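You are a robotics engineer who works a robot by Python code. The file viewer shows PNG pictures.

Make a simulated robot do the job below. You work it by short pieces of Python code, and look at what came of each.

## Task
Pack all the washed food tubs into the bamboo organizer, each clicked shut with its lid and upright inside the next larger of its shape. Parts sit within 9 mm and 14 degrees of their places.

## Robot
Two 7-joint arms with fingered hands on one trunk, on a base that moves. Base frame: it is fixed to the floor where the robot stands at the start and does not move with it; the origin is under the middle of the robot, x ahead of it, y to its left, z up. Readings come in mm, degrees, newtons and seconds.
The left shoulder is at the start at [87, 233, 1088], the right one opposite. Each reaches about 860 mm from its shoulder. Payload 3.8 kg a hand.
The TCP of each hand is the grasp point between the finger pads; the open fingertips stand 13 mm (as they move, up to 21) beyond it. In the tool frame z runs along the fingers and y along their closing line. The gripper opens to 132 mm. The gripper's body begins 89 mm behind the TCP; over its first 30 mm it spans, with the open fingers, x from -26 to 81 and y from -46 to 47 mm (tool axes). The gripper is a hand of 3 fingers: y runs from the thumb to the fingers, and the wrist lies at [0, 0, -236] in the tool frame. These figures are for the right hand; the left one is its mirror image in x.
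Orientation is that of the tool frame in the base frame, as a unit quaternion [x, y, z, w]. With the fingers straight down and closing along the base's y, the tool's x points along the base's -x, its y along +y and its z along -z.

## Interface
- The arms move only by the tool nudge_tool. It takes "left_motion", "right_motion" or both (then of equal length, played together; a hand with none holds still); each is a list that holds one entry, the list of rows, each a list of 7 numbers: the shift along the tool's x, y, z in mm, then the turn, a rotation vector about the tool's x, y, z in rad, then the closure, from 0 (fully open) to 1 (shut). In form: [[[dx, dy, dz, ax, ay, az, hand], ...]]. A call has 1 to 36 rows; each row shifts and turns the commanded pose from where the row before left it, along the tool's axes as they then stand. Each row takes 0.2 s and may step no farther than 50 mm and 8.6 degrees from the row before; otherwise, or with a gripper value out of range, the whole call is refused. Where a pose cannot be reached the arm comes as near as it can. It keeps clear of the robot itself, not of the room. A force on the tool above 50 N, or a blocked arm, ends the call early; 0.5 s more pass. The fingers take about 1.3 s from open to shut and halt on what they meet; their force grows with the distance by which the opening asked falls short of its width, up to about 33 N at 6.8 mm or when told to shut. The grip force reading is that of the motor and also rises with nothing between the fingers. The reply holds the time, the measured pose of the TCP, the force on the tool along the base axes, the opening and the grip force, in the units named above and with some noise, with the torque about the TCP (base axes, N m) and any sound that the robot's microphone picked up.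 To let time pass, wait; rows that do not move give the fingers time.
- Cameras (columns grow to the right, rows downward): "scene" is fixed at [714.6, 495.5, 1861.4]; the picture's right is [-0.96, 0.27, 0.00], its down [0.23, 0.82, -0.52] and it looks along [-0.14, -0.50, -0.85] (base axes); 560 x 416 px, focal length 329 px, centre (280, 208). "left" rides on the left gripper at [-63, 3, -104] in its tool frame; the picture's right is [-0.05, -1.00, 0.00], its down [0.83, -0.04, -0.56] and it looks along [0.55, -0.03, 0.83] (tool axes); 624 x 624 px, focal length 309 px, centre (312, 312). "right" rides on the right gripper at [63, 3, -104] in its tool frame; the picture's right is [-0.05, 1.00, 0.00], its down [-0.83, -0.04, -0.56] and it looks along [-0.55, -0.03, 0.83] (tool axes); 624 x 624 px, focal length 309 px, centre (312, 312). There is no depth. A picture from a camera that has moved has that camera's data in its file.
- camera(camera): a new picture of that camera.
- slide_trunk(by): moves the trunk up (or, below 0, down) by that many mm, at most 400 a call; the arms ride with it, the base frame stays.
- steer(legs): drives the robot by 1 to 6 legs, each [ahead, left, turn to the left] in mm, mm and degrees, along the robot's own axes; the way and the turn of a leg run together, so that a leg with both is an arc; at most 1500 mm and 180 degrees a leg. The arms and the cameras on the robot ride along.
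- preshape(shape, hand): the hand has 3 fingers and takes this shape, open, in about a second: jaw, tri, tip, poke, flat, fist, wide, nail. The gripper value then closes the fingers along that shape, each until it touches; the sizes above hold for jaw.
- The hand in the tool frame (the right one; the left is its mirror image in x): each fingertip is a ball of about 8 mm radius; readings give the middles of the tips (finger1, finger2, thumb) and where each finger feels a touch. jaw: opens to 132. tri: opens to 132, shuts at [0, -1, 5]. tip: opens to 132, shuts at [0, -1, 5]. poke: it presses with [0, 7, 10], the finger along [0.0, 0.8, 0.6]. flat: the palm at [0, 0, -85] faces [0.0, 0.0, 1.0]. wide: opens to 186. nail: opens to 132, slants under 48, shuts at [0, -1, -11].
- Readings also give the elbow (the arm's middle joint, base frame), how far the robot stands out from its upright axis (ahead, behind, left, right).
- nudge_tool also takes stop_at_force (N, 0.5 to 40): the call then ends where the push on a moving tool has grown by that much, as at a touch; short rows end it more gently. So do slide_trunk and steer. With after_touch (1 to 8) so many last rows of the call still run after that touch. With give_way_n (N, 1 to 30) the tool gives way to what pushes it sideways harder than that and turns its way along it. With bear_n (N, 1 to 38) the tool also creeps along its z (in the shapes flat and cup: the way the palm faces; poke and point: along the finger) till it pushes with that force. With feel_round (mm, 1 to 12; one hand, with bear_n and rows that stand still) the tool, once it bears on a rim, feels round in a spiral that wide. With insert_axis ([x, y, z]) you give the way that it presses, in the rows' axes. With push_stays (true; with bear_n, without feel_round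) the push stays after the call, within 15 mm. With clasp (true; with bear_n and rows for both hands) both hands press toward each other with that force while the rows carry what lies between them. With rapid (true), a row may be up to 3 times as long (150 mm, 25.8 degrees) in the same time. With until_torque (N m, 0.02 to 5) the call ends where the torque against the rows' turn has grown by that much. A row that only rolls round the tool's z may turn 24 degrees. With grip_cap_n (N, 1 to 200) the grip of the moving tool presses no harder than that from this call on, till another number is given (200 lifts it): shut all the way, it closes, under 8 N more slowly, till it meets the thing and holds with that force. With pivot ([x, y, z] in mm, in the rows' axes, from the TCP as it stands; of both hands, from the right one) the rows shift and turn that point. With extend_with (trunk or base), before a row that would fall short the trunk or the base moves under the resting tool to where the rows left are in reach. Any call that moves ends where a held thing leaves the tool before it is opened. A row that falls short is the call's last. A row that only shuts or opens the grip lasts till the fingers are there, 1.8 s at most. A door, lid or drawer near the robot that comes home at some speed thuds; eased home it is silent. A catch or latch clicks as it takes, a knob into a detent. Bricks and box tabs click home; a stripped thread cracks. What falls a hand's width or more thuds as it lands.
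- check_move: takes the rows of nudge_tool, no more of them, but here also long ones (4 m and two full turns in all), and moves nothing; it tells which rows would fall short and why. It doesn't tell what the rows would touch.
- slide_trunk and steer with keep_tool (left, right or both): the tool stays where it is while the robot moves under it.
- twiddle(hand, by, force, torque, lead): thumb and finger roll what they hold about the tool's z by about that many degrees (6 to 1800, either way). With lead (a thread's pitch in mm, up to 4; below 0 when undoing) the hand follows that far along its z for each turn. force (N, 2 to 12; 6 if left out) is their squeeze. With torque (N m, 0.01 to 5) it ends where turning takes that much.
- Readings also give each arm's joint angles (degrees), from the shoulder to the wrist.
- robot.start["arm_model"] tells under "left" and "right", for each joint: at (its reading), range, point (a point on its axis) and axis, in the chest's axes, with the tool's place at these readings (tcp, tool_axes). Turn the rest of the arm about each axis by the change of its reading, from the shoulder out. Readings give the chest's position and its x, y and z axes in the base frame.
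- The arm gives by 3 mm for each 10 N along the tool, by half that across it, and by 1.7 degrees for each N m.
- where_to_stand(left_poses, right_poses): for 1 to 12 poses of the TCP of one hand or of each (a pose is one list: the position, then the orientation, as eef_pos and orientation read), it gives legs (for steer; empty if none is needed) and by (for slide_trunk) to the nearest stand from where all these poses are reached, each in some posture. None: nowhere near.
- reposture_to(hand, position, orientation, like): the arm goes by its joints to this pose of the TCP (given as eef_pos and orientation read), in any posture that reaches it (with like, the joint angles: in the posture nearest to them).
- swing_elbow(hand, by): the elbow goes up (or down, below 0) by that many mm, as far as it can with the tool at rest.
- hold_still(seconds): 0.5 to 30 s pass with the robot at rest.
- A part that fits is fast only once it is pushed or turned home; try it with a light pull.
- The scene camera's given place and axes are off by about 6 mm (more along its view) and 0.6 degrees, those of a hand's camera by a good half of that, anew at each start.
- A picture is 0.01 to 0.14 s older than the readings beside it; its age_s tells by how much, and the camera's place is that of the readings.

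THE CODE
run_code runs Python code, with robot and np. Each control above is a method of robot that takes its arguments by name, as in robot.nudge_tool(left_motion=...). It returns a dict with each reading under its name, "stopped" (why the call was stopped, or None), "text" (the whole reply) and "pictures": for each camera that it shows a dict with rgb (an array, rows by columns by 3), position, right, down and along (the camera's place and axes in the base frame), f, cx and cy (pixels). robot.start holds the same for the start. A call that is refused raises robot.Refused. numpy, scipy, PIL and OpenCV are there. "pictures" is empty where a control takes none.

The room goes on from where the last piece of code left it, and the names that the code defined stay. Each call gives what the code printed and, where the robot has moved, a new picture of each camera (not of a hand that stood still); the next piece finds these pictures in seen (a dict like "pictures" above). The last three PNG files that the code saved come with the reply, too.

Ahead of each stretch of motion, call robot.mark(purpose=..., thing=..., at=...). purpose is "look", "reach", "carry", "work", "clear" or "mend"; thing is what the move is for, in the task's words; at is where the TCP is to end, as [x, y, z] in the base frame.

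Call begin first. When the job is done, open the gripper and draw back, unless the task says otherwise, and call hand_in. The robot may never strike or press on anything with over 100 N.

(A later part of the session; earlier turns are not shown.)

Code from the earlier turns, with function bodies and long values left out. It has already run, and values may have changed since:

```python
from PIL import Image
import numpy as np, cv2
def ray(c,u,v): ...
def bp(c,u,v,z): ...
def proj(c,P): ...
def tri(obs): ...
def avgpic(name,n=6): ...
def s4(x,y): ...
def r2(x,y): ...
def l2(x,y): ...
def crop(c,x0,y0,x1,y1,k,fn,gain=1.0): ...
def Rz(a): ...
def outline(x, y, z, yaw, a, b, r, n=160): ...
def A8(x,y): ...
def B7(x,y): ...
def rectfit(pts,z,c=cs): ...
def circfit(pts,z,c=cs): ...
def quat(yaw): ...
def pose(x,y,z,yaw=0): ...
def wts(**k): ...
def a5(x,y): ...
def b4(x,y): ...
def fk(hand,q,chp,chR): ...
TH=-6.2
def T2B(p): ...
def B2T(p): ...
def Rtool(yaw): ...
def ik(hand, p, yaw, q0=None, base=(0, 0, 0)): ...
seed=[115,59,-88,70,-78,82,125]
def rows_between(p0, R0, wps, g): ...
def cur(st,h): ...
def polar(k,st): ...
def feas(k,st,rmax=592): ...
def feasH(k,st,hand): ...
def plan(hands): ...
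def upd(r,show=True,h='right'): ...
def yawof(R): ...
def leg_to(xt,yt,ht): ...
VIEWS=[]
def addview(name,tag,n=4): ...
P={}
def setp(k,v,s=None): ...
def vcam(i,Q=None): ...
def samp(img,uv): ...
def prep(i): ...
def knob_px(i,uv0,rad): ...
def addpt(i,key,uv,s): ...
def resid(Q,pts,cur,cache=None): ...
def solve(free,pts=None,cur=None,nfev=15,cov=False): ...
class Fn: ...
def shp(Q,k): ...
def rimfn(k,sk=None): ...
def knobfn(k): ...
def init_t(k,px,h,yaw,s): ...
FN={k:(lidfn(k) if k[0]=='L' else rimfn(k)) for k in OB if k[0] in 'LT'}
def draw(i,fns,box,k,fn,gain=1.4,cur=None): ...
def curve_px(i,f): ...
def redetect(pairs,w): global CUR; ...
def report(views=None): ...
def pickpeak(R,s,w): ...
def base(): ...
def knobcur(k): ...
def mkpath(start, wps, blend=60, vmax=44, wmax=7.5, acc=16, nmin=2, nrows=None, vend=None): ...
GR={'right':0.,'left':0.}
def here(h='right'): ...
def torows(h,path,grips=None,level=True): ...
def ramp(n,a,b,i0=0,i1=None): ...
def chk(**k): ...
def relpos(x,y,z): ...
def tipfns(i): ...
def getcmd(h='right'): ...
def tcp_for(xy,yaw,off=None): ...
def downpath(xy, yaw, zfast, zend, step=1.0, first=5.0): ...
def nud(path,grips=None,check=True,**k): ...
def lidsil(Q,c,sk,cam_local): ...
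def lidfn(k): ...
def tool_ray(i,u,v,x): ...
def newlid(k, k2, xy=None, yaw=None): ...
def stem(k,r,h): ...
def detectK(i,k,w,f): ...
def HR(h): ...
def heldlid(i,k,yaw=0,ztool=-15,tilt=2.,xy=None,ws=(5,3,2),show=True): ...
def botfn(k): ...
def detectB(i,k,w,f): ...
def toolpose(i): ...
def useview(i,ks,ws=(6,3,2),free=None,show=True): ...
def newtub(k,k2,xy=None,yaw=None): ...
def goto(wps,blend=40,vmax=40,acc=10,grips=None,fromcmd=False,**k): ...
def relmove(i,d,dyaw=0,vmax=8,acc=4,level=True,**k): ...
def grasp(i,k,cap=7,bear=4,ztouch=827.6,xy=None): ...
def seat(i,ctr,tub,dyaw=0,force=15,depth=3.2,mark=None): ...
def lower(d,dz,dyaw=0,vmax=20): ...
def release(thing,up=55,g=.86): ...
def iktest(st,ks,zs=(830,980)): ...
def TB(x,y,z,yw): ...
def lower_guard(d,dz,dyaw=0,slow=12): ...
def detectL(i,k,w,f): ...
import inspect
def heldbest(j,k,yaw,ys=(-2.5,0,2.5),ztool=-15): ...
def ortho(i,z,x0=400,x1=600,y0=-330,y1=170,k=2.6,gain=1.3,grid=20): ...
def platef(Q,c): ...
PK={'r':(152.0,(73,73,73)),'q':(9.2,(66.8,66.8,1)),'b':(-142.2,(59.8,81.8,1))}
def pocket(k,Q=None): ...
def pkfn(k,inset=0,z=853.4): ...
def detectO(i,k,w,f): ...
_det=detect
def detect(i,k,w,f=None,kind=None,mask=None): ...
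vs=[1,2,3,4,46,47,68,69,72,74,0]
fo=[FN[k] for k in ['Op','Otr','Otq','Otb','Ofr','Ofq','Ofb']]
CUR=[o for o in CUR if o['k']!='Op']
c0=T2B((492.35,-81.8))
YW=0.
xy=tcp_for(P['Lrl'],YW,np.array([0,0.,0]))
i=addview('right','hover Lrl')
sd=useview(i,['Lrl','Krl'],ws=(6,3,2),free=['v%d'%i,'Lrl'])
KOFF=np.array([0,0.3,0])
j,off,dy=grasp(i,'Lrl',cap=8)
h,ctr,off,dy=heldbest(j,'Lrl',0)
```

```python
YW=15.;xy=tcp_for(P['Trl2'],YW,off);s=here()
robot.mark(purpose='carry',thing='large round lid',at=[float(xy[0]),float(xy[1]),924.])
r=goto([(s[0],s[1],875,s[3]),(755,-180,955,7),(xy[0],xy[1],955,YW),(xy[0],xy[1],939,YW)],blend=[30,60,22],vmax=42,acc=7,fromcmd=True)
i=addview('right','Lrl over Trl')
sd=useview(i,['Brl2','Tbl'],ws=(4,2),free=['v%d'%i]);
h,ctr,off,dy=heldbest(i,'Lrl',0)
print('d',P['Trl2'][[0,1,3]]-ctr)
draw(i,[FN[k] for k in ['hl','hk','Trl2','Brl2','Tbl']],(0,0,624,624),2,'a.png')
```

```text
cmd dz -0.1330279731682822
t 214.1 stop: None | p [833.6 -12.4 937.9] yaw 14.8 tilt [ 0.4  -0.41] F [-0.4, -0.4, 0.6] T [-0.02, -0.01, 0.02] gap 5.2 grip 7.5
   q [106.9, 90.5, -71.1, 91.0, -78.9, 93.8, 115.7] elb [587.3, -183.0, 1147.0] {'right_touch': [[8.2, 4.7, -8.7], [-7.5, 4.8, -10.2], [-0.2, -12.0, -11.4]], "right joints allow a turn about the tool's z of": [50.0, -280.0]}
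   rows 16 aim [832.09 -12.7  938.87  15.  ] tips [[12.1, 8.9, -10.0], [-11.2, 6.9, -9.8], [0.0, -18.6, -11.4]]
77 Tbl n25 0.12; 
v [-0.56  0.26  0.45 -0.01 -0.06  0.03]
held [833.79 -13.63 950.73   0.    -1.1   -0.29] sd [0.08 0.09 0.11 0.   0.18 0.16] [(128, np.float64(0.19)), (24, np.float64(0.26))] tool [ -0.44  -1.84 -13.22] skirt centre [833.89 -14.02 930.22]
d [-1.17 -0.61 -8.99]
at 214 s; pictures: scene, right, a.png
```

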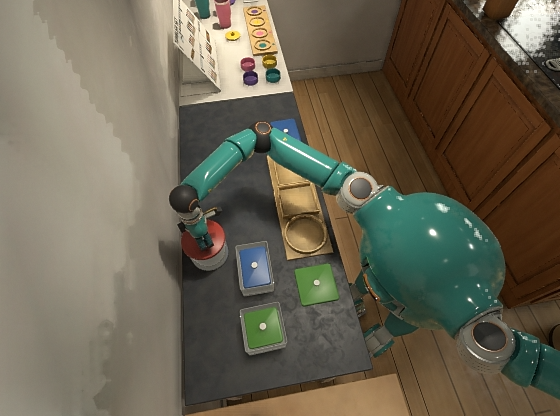

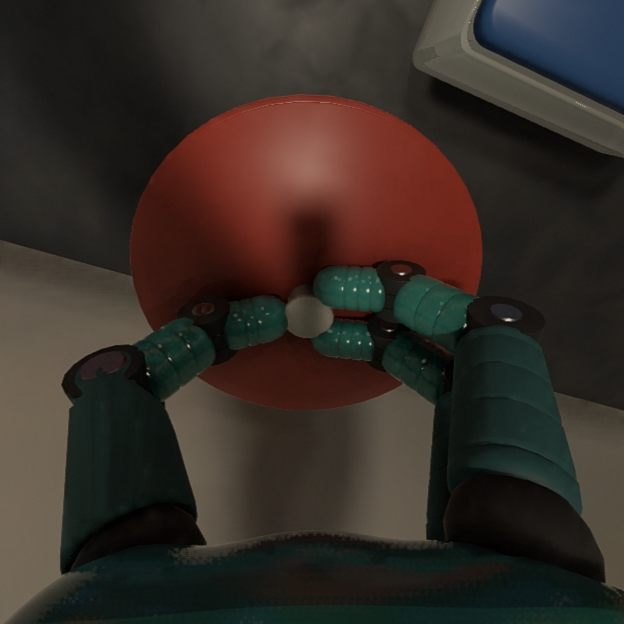

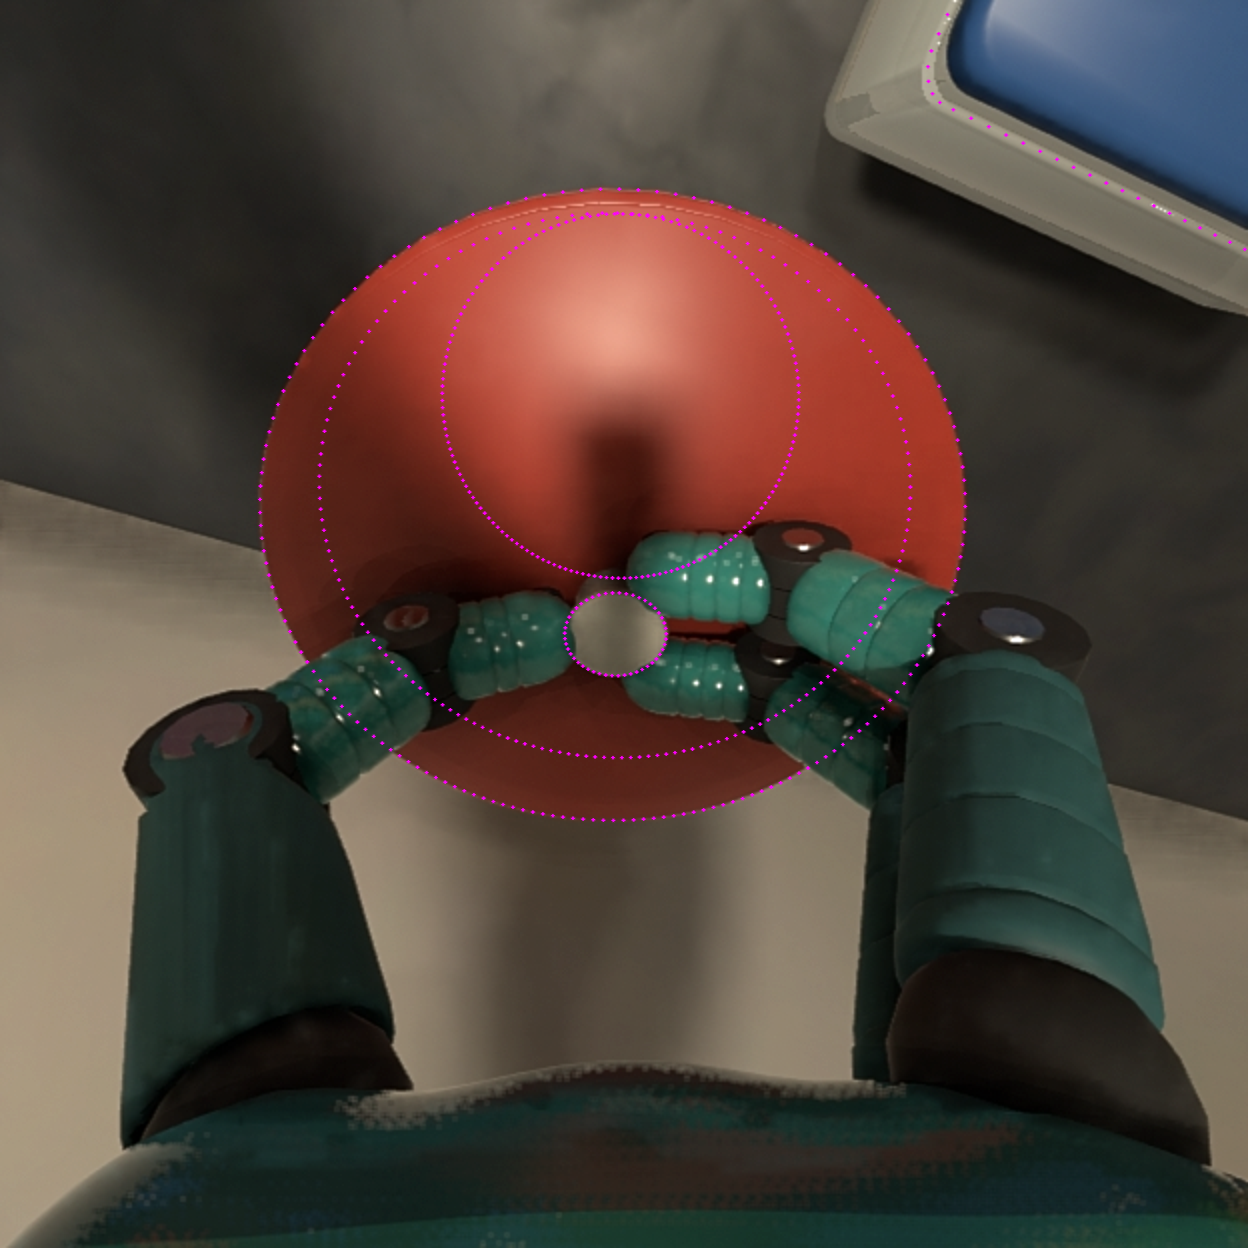

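```python
r=seat(i,ctr,'Trl2',force=20,mark='large round lid')
i=addview('right','Lrl pressed')
sd=useview(i,['Tbl'],ws=(4,2),free=['v%d'%i])
h,ctr,off,dy=heldbest(i,'Lrl',0)
print('d',P['Trl2'][[0,1,3]]-ctr,off)
```

```text
t 215.2 stop: None | p [831.8 -13.6 925.1] yaw 14.8 tilt [ 0.39 -0.3 ] F [0.3, 0.5, 0.0] T [-0.01, -0.03, 0.01] gap 5.2 grip 8.0
   q [105.5, 90.7, -71.4, 91.6, -79.2, 92.1, 115.7] elb [586.4, -181.9, 1145.4] {'right_touch': [[7.3, 5.9, -8.9], [-8.3, 4.8, -9.7], [0.3, -12.0, -11.8]], "right joints allow a turn about the tool's z of": [50.0, -280.0]}
t 216.5 stop: None | p [832.4 -13.3 921. ] yaw 14.8 tilt [ 0.82 -0.12] F [-0.7, -1.1, 18.4] T [-0.02, 0.13, 0.01] gap 8.0 grip 7.8
   q [104.8, 90.7, -71.3, 91.9, -79.4, 91.2, 115.9] elb [587.8, -180.7, 1142.9] {'left_mean force': [0.03, 0.04, 0.33], 'right_mean force': [-0.95, -1.43, 13.31], 'right_touch': [[9.3, 6.0, -6.3], [-8.8, 3.9, -9.1], [2.0, -13.3, -9.3]], "right joints allow a turn about the tool's z of": [50.0, -280.0], 'heard': 'snap'}
   tips [[12.1, 8.5, -11.9], [-11.9, 6.5, -12.5], [-0.2, -19.0, -13.4]]
78 Tbl n20 0.30; 
v [ 0.35  0.37  0.06 -0.   -0.03  0.05]
held [833.31 -14.91 937.18   0.     0.04   0.55] sd [0.07 0.09 0.1  0.   0.18 0.15] [(127, np.float64(0.23)), (24, np.float64(0.12))] tool [ -0.54  -3.04 -14.77] skirt centre [833.11 -14.89 916.66]
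d [-0.39  0.26  4.56] [-0.08 -2.86  5.74]
at 217 s; pictures: scene, right
```

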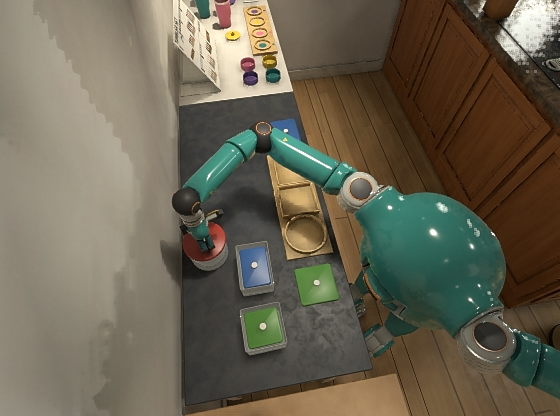

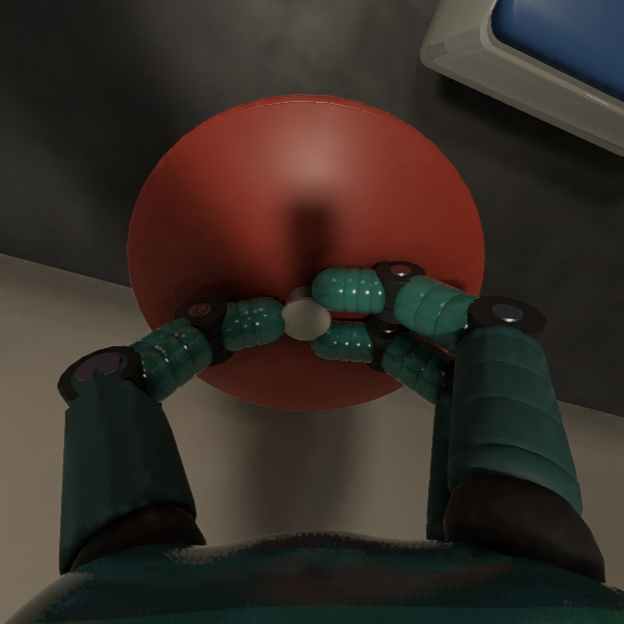

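```python
zs_pressed=ctr[2];s=here();ipress=i
pk=pocket('r')
robot.mark(purpose='carry',thing='large round tub',at=[float(pk[0]),float(pk[1]),932.])
r=goto([(s[0],s[1],s[2]+13,s[3])],vmax=8,acc=3,fromcmd=True,grip_cap_n=10)
i=addview('right','Trl lifted')
h,ctr,off,dy=heldbest(i,'Lrl',0,ztool=-13.5)
print(ctr[2]-zs_pressed,off)
def knobcmp(vs,fn='a.png'):
    ims=[np.array(Image.fromarray(np.clip(VIEWS[v]['rgb']*1.7,0,255).astype(np.uint8)).crop((255,255,375,375)).resize((480,480),Image.BICUBIC)) for v in vs]
    for im in ims: im[240,::4]=255;im[::4,220]=255
    Image.fromarray(np.hstack(ims)).save(fn)
knobcmp([77,ipress,i])
```

```text
cmd dz 9.192648111398285
t 218.2 stop: None | p [832.2 -12.5 934.9] yaw 14.8 tilt [-0.78 -0.22] F [-0.1, 0.2, -3.2] T [-0.01, 0.01, -0.04] gap 5.5 grip 9.9
   q [106.1, 89.8, -70.5, 89.7, -78.5, 94.6, 115.1] elb [590.9, -179.2, 1144.4] {'right_touch': [[7.4, 4.7, -9.8], [-6.9, 3.9, -10.8], [0.1, -10.8, -11.5]], "right joints allow a turn about the tool's z of": [50.0, -280.0]}
   rows 6 aim [832.4  -13.3  943.19  14.82] tips [[12.0, 9.2, -10.7], [-12.1, 6.4, -11.3], [-0.4, -16.9, -11.6]]
held [835.64 -14.53 947.74   0.     0.06  -0.52] sd [0.08 0.08 0.11 0.   0.17 0.16] [(129, np.float64(0.22)), (20, np.float64(0.15))] tool [  0.    -1.67 -13.04] skirt centre [835.83 -14.51 927.22]
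10.557928416352752 [-0.47 -1.7   7.47]
at 218 s; pictures: scene, right, a.png
```

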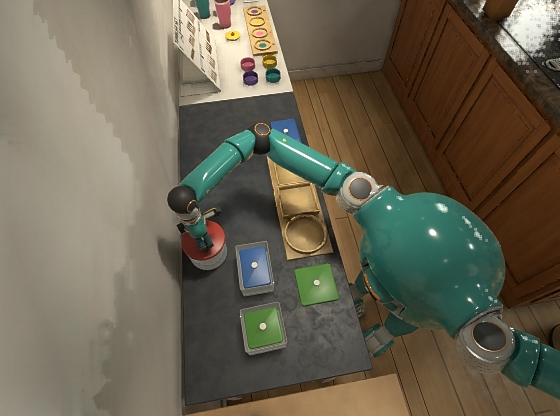

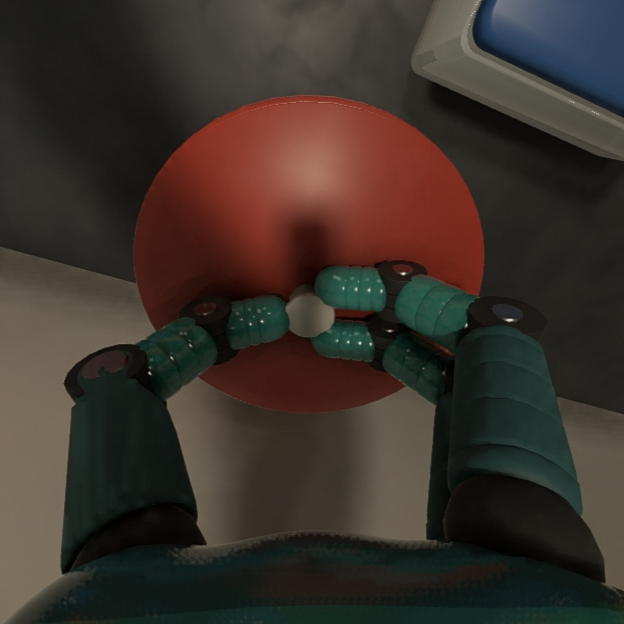

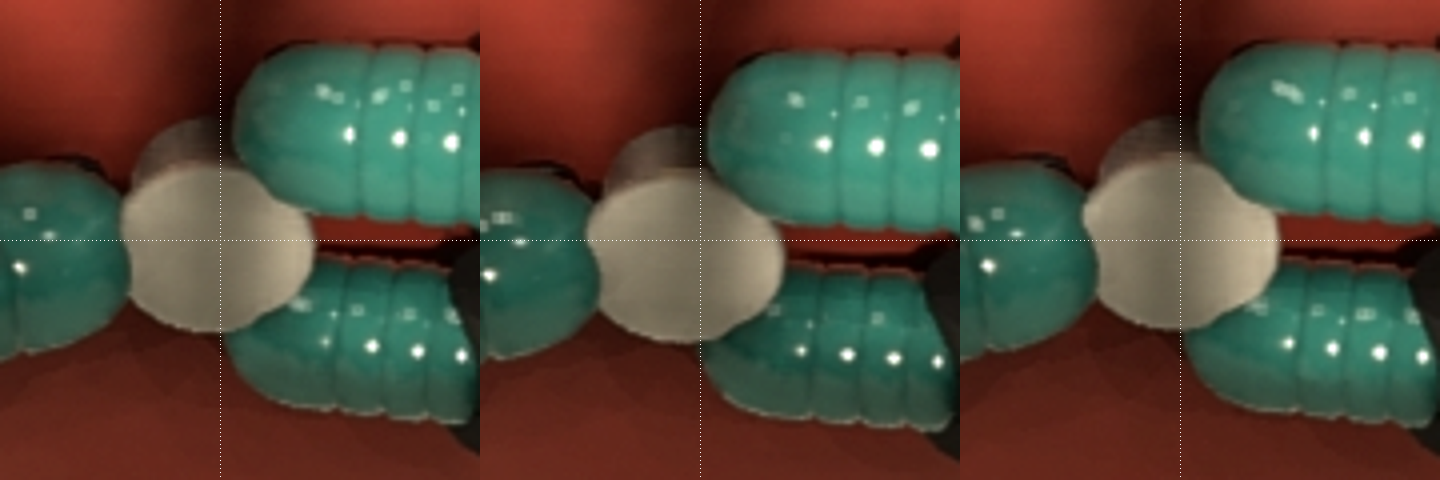

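```python
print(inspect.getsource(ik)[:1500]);print([ (j['range']) for j in robot.start['arm_model']['right']['joints']] if 'joints' in robot.start['arm_model']['right'] else robot.start['arm_model']['right'])
tg=[('pr',pocket('r')[:2],(932,965),10),('Lql',P['Lql'][:2],(826,930),40),('Tql',P['Tql2'][:2],(905,950),40),('pq',pocket('q')[:2],(912,950),40),('Lbl',P['Lbl'][:2],(826,900),20),('Tbl',P['Tbl'][:2],(900,945),20),('pb',pocket('b')[:2],(908,945),20)]
for st in [(27,247,20.6),(46,262,15),(64,274,10),(50,250,15)]:
    b=T2B(st[:2]);print(st)
    for n,xy,zs,yw in tg:
        r_,d_=polar(B2T((*xy,0)),st);o=''
        for z in zs:
            q,e,el=ik('right',np.array([*xy,z]),yw,seed,(b[0],b[1],st[2]+TH));o+=' %s e%.0f'%(np.round(q).astype(int),e)
        print('  ',n,'r%d d%d'%(r_,d_),o)
```

```text
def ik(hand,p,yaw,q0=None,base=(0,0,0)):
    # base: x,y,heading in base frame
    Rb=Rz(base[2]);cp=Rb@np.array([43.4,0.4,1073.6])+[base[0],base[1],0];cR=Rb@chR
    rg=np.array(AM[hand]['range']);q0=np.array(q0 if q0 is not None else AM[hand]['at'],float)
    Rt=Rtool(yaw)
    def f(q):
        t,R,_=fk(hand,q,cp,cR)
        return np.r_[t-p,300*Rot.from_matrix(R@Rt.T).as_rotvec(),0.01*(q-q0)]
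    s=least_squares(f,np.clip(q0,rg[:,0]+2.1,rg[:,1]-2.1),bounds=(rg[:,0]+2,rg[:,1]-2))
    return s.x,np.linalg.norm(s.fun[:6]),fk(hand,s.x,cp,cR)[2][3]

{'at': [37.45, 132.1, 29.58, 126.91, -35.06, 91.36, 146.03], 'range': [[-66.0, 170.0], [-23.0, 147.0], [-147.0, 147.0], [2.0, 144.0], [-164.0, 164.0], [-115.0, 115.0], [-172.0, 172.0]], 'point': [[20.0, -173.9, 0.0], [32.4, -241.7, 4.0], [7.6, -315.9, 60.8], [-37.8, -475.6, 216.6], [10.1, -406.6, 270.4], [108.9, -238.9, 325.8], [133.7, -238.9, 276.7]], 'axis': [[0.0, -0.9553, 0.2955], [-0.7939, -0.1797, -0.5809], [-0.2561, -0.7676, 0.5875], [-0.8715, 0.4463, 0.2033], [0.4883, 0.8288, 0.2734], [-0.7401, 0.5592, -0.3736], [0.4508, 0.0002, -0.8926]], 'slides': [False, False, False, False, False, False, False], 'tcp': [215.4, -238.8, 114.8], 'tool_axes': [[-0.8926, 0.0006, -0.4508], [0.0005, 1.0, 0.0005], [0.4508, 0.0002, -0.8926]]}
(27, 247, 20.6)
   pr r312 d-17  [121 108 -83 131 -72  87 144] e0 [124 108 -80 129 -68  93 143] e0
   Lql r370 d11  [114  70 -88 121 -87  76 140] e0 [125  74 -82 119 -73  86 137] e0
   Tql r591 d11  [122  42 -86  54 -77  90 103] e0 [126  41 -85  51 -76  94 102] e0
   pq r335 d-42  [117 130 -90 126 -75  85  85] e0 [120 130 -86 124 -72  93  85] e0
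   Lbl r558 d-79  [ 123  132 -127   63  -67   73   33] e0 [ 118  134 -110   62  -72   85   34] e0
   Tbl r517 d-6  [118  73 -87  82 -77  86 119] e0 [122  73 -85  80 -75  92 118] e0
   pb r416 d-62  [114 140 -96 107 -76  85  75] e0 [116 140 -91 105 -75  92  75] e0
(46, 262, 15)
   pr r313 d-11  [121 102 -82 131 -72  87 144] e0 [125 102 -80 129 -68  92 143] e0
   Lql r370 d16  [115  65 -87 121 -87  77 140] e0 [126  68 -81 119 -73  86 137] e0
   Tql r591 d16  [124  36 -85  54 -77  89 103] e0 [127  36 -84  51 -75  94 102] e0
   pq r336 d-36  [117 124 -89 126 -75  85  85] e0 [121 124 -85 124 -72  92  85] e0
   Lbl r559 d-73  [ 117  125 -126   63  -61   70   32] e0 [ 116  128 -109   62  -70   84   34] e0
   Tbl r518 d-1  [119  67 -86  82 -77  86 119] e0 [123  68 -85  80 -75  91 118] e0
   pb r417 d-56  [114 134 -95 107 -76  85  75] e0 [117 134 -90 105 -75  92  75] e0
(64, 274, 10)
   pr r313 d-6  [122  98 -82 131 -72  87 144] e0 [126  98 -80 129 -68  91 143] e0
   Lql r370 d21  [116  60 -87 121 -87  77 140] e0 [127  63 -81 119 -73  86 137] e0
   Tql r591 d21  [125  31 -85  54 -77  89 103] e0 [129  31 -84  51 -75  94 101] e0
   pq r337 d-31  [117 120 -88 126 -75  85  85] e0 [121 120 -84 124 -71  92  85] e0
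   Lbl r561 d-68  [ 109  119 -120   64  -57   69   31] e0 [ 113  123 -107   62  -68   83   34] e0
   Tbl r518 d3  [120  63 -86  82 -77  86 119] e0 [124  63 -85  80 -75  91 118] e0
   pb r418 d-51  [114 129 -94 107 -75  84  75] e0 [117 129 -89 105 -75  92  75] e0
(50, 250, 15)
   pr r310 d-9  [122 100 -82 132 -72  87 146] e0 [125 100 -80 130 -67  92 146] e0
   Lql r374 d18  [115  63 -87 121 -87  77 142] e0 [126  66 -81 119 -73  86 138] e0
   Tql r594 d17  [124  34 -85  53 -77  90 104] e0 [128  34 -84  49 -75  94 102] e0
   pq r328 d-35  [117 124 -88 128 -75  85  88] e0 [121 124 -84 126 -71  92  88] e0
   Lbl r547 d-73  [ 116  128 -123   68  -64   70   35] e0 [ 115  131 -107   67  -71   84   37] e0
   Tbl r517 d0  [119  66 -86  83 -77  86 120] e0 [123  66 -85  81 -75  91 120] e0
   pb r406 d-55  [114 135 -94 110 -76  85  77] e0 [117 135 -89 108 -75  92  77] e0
at 218 s; pictures: none, as the robot has not moved
```

```python
s=here();w=T2B((820,100))
r=goto([(s[0],s[1],975,s[3]),(w[0],w[1],1020,s[3])],blend=25,vmax=24,acc=4)
print(leg_to(46,265,15))
if r['stopped'] is None and r['right_finger_gap']>3:
    r=upd(robot.steer(legs=[leg_to(46,265,15)]));print(base(),B2T((*base()[:2],0)),r['right_fingertips'])
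i=addview('right','stand5')
h,ctr,off,dy=heldbest(i,'Lrl',0,ztool=-13.2);print(off)
knobcmp([79,i],'b.png')
fo=[FN[k] for k in ['Op','Otr','Otq','Otb','Ofr','Ofq','Ofb']]
draw(i,fo+[FN[k] for k in ['hl','Tbl','Tql2']],(0,0,624,624),2,'a.png')
```

```text
t 220.6 stop: None | p [ 826.1   10.1 1019.7] yaw 14.9 tilt [-0.14  0.21] F [-0.4, 0.5, -2.7] T [0.02, -0.01, -0.03] gap 5.5 grip 9.3
   q [114.8, 86.9, -66.0, 86.3, -76.9, 106.4, 118.2] elb [598.8, -163.2, 1167.6] {'right_touch': [[7.1, 4.6, -8.5], [-6.9, 4.7, -11.2], [0.5, -11.3, -12.0]], "right joints allow a turn about the tool's z of": [50.0, -290.0]}
   rows 10 aim [ 826.     10.86 1020.     14.82] tips [[12.0, 9.2, -10.7], [-12.1, 6.4, -11.3], [-0.4, -16.9, -11.6]]
[-149.21697377408785, 35.51353296328291, -5.6]
t 222.3 stop: None | p [ 646.5  -42.  1019. ] yaw 9.4 tilt [0.1  0.12] F [-0.5, -1.0, -2.9] T [0.0, -0.01, 0.02] gap 5.2 grip 9.6
   q [114.8, 86.9, -65.9, 86.6, -77.1, 106.2, 118.4] elb [402.3, -193.3, 1166.4] {'right_touch': [[6.6, 4.0, -8.6], [-7.4, 4.1, -11.6], [-0.3, -11.0, -12.3]]}
(73.3, 259.4, 8.8) [ 44.86 265.8    0.  ] [[12.0, 9.2, -10.7], [-12.1, 6.4, -11.3], [-0.4, -16.9, -11.6]]
held [ 647.98  -42.6  1033.6     0.     -0.33   -0.36] sd [0.18 0.25 0.27 0.   0.36 0.34] [(118, np.float64(0.15))] tool [ -0.66  -1.36 -13.2 ] skirt centre [ 648.1   -42.72 1013.08]
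[-0.72 -1.53  7.32]
at 222 s; pictures: scene, right, left, b.png, a.png
```

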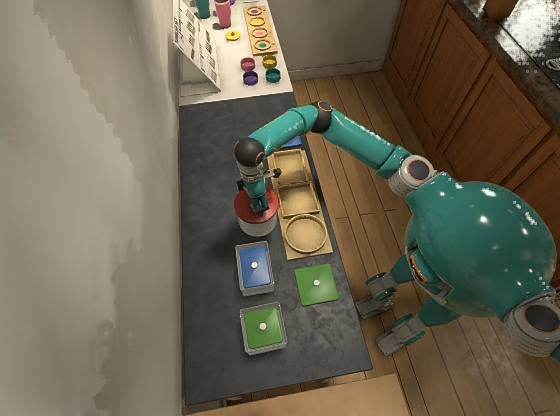

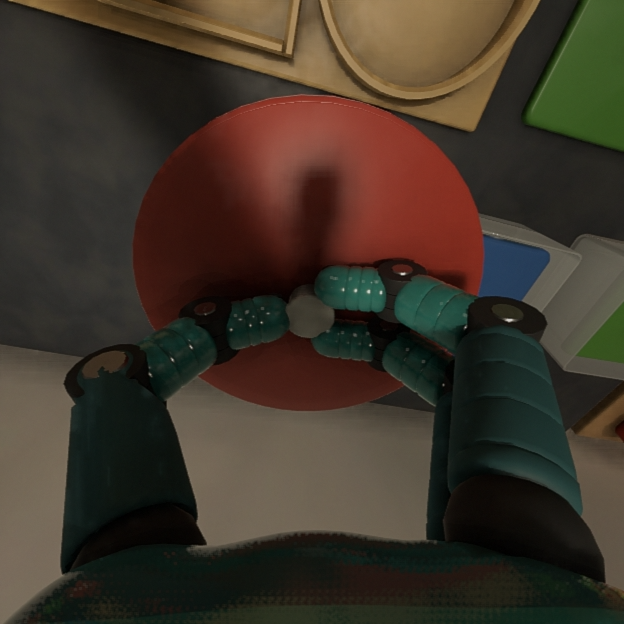

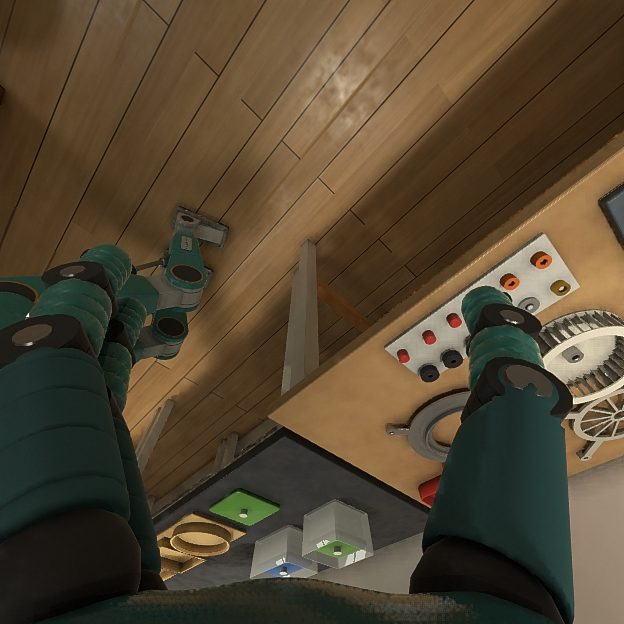

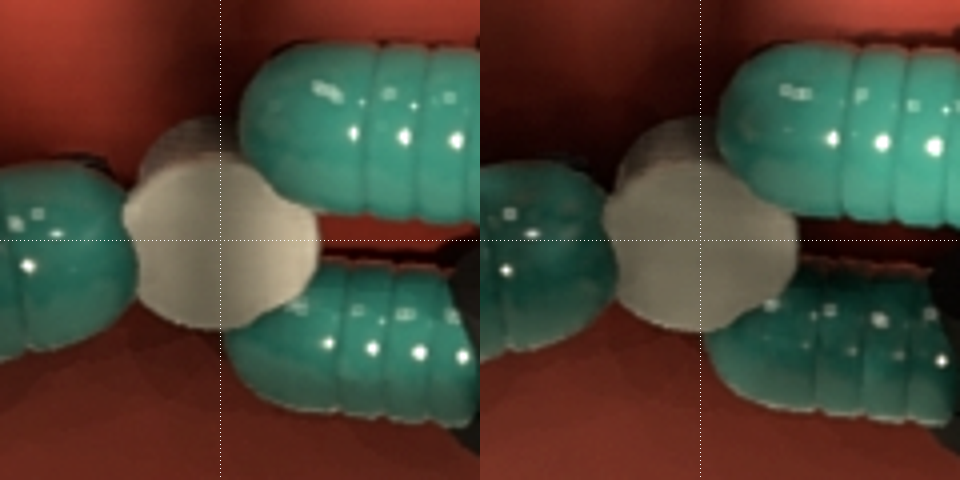

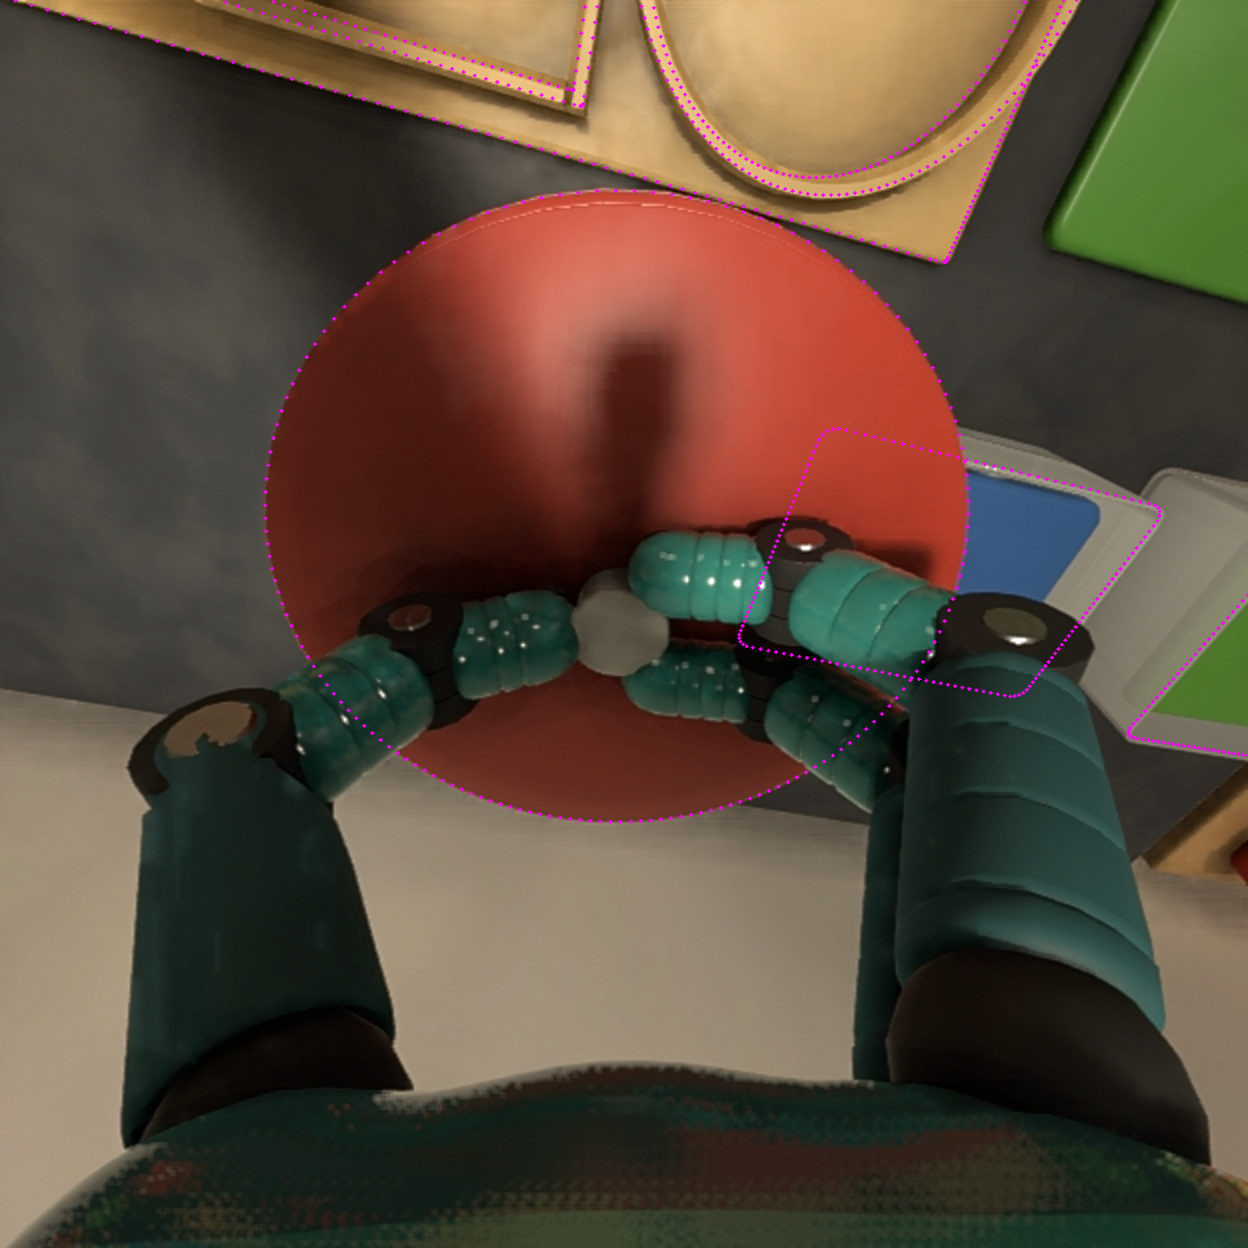

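```python
YW=20.;pk=pocket('r');xy=tcp_for(pk,YW,off)
r=goto([(xy[0]+25,xy[1]-10,995,YW-2),(xy[0],xy[1],966,YW)],blend=45,vmax=28,acc=4)
i=addview('right','Trl over pocket')
sd=useview(i,['Op','Lql','Kql','Tbl'],ws=(4,2.5),free=['v%d'%i])
h,ctr,off,dy=heldbest(i,'Lrl',0,ztool=-13.2)
def botc(h,zs): return h[:3]+HR(h)@[0,0,-(P['lz'][1]+zs-820.6)]
bc=botc(h,zs_pressed);print('bottom',bc,'d',pk[:2]-bc[:2],pk[:2]-ctr[:2])
draw(i,fo+[FN[k] for k in ['hl','Tbl','Lql']],(0,0,624,624),2,'a.png')
```

```text
t 225.3 stop: None | p [495.4  19.8 967.3] yaw 20.0 tilt [ 0.06 -0.34] F [-0.2, -0.3, -3.4] T [0.03, -0.02, 0.0] gap 5.4 grip 9.6
   q [108.6, 100.0, -61.7, 127.6, -68.4, 94.9, 134.6] elb [341.3, -235.3, 1170.5] {'right_touch': [[7.2, 4.4, -8.1], [-7.2, 3.6, -11.3], [-0.4, -11.7, -9.9]], "right joints allow a turn about the tool's z of": [30.0, -310.0]}
   rows 13 aim [495.9  17.8 966.   20. ] tips [[12.0, 9.2, -10.7], [-12.1, 6.4, -11.3], [-0.4, -16.9, -11.6]]
81 Op n66 0.34; 81 Lql n61 0.81; 81 Kql n27 0.10; 81 Tbl n99 0.13; 
v [-0.26  0.32  0.99 -0.04 -0.06  0.03]
held [497.48  18.56 979.86   0.    -1.    -0.34] sd [0.17 0.24 0.28 0.   0.33 0.38] [(105, np.float64(0.19))] tool [ -0.61  -1.09 -12.93] skirt centre [497.61  18.2  959.35]
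bottom [498.18  16.53 863.3 ] d [-1.07  0.08] [-0.5  -1.59]
at 225 s; pictures: scene, right, a.png
```

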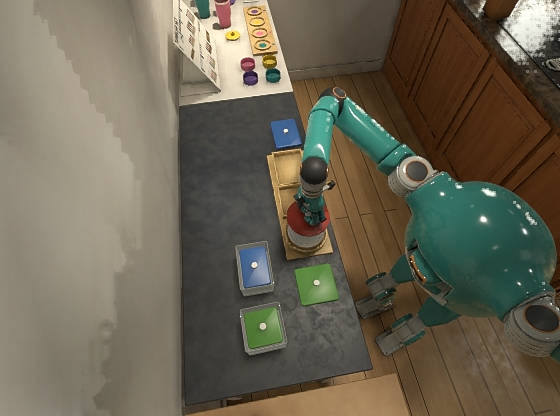

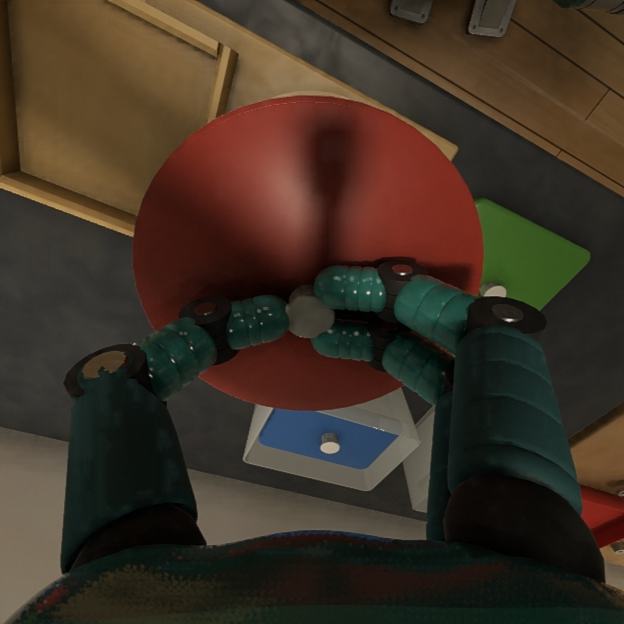

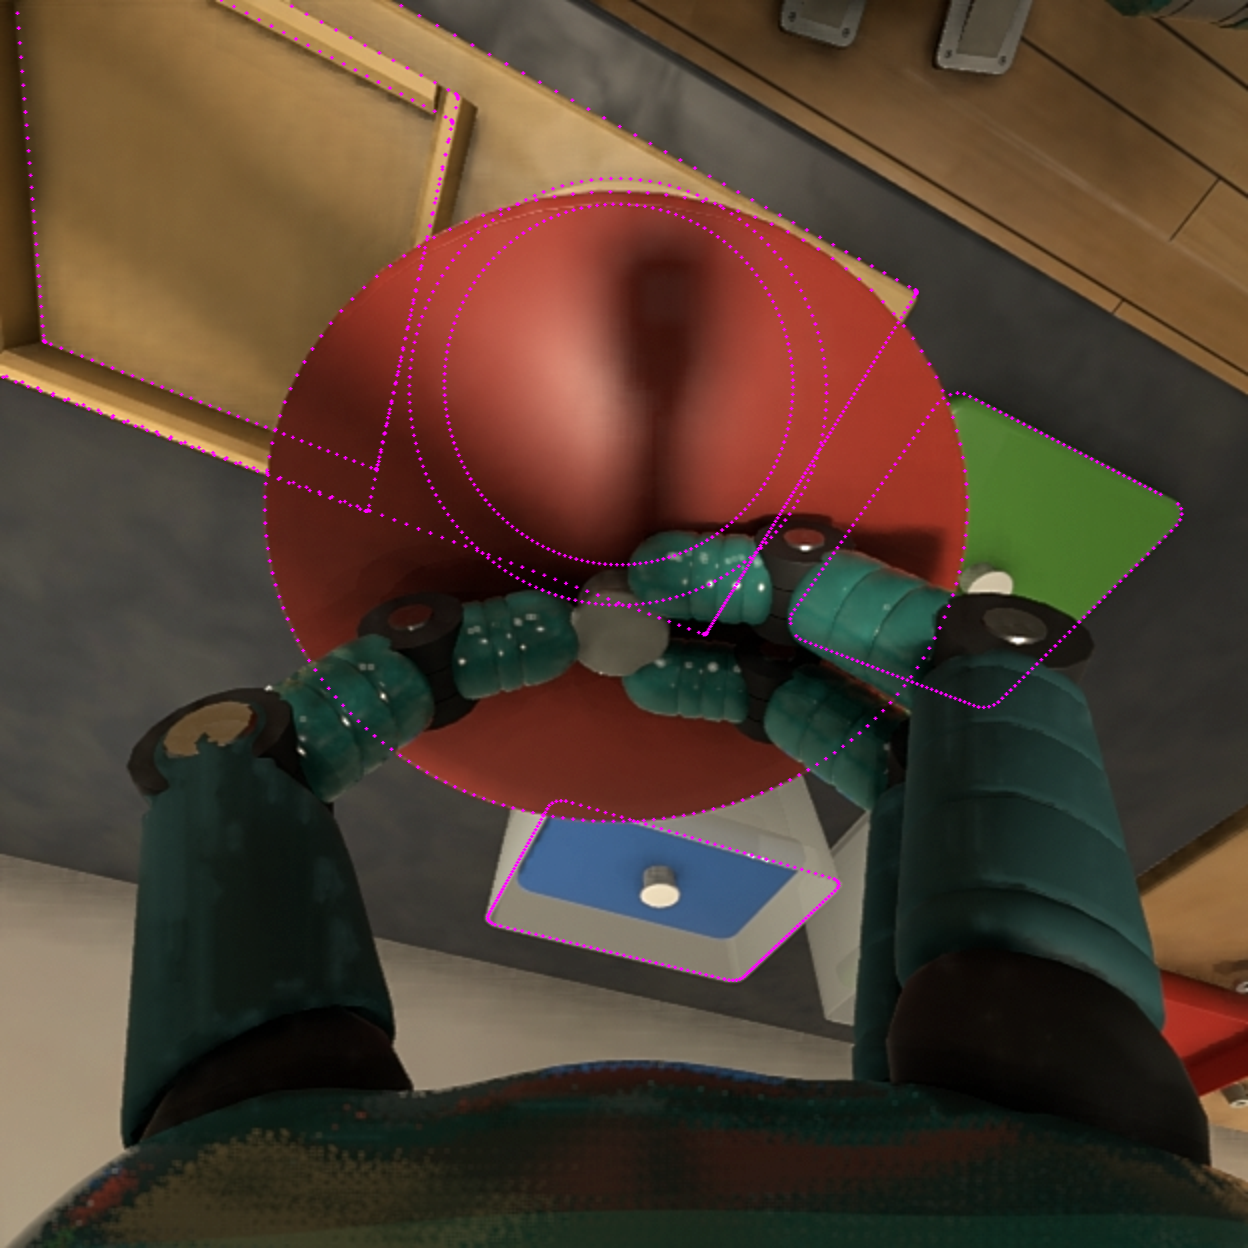

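```python
r=lower_guard([-.8,-.5],828.8-bc[2]-1.5,slow=5)
i=addview('right','Trl in pocket')
sd=useview(i,['Op','Lql','Tbl'],ws=(4,2.5),free=['v%d'%i])
h,ctr,off,dy=heldbest(i,'Lrl',0,ztool=-13.2)
bc=botc(h,zs_pressed);print('bottom',bc,'d',pk[:2]-bc[:2],pk[:2]-ctr[:2])
crop(seen['scene'],250,130,370,280,6,'a.png',1.3)
```

```text
t 227.4 stop: stopped in row 8 (right hand): the force on the tool changed by as much as was asked; the commanded pose now lies on the row's line, as far along as the tool got | p [495.1  17.1 935.8] yaw 20.0 tilt [-0.07 -0.25] F [-0.1, 0.3, -1.5] T [0.05, 0.03, 0.01] gap 5.5 grip 9.9
   q [104.4, 100.6, -63.3, 129.7, -72.1, 90.3, 134.3] elb [343.6, -238.5, 1161.0] {'right_touch': [[7.1, 3.9, -7.5], [-8.3, 3.4, -9.1], [0.3, -11.3, -10.5]], "right joints allow a turn about the tool's z of": [30.0, -300.0], 'stopped in row 8 (right hand)': "the force on the tool changed by as much as was asked; the commanded pose now lies on the row's line, as far along as the tool got"}
   rows 9 aim [494.6   19.3  931.3   20.04]
82 Op n45 0.14; 82 Lql n70 1.06; 82 Tbl n134 0.16; 
v [-0.44 -1.2  -0.05  0.04 -0.03  0.06]
held [497.34  15.76 948.81   0.    -0.31   0.21] sd [0.18 0.25 0.32 0.   0.35 0.41] [(116, np.float64(0.23))] tool [ -0.71  -1.71 -13.16] skirt centre [497.26  15.65 928.3 ]
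bottom [496.91  15.14 832.24] d [0.19 1.47] [-0.16  0.96]
at 227 s; pictures: scene, right, a.png
```

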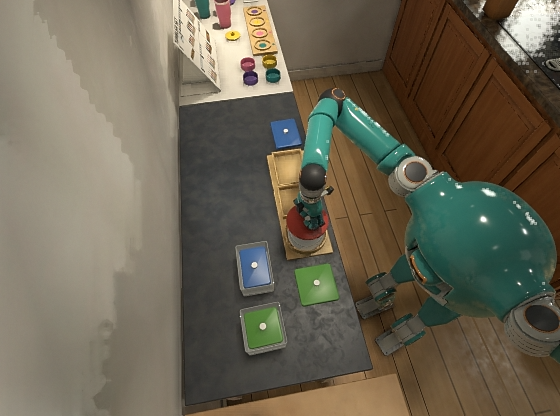

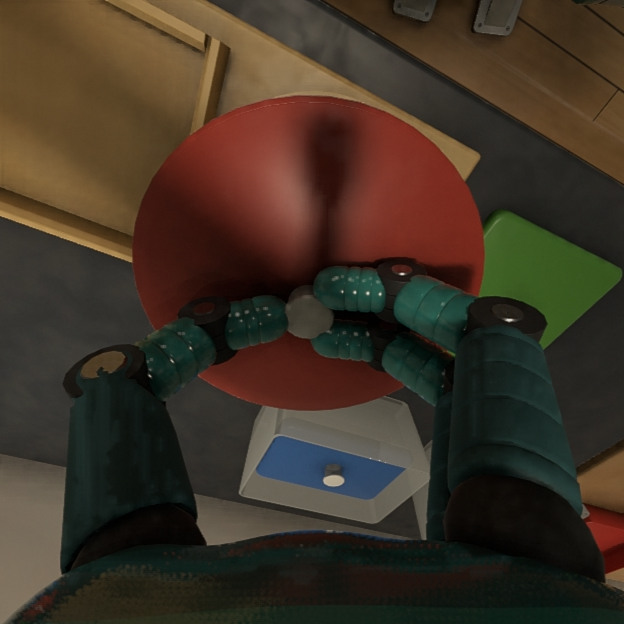

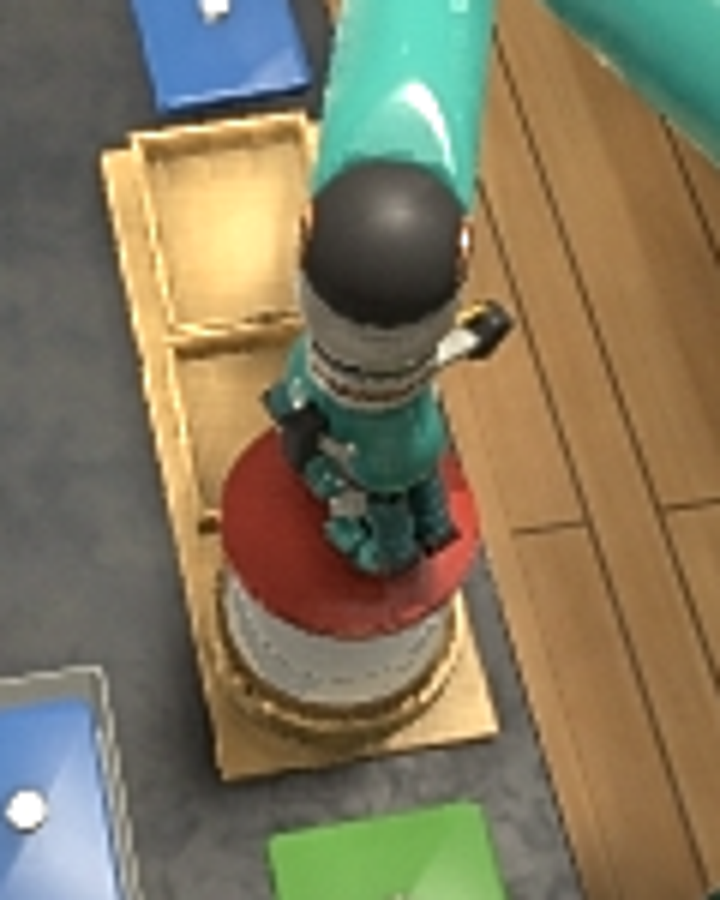

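```python
def release(thing,up=55,g=.86,sink=0):
    s=here();robot.mark(purpose='clear',thing=thing,at=[float(s[0]),float(s[1]),float(s[2]+up)])
    st=np.array([2,7,13,15,12,6.]);st*=(up+sink)/st.sum()
    rows=([[0,0,sink,0,0,0,1.]] if sink else [])+[[0,0,0,0,0,0,g]]*2+[[0,0,-float(d),0,0,0,gg] for d,gg in zip(st,[g,g,g,.8,.78,.78] if g>.8 else [g]*6)]
    r=upd(robot.nudge_tool(right_motion=[rows]));GR['right']=rows[-1][6];return r
r=release('large round tub',up=35,g=.8,sink=1.)
i=addview('right','above round stack')
sd=useview(i,['Op','Lql','Tbl'],ws=(4,2.5),free=['v%d'%i])
h,ctr,obs=heldlid(i,'Lrl',ztool=here()[2]-947.5,xy=pk[:2])
print('bottom',botc(h,zs_pressed),'d',pk[:2]-ctr[:2])
draw(i,fo+[FN[k] for k in ['hl','hk','Tbl','Lql']],(0,0,624,624),2,'a.png')
```

```text
t 230.5 stop: None | p [497.1  17.1 970.6] yaw 20.0 tilt [ 0.04 -0.23] F [-0.5, 0.4, -0.9] T [0.0, -0.03, 0.01] gap 24.6 grip 0.2
   q [107.7, 100.2, -60.1, 127.3, -68.0, 95.6, 134.3] elb [344.3, -236.0, 1169.4] {"right joints allow a turn about the tool's z of": [30.0, -310.0]}
83 Op n76 0.56; 83 Lql n69 0.73; 83 Tbl n119 0.15; 
v [-0.2  -0.36 -0.04 -0.02 -0.02  0.05]
held [497.51  16.68 947.91   0.     0.16   0.02] sd [0.1  0.1  0.2  0.   0.28 0.24] [(109, np.float64(0.21)), (48, np.float64(0.27))] tool [-0.92 -1.96 22.09] skirt centre [497.5   16.74 927.39]
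bottom [497.46  17.   831.33] d [-0.39 -0.13]
at 231 s; pictures: scene, right, a.png
```

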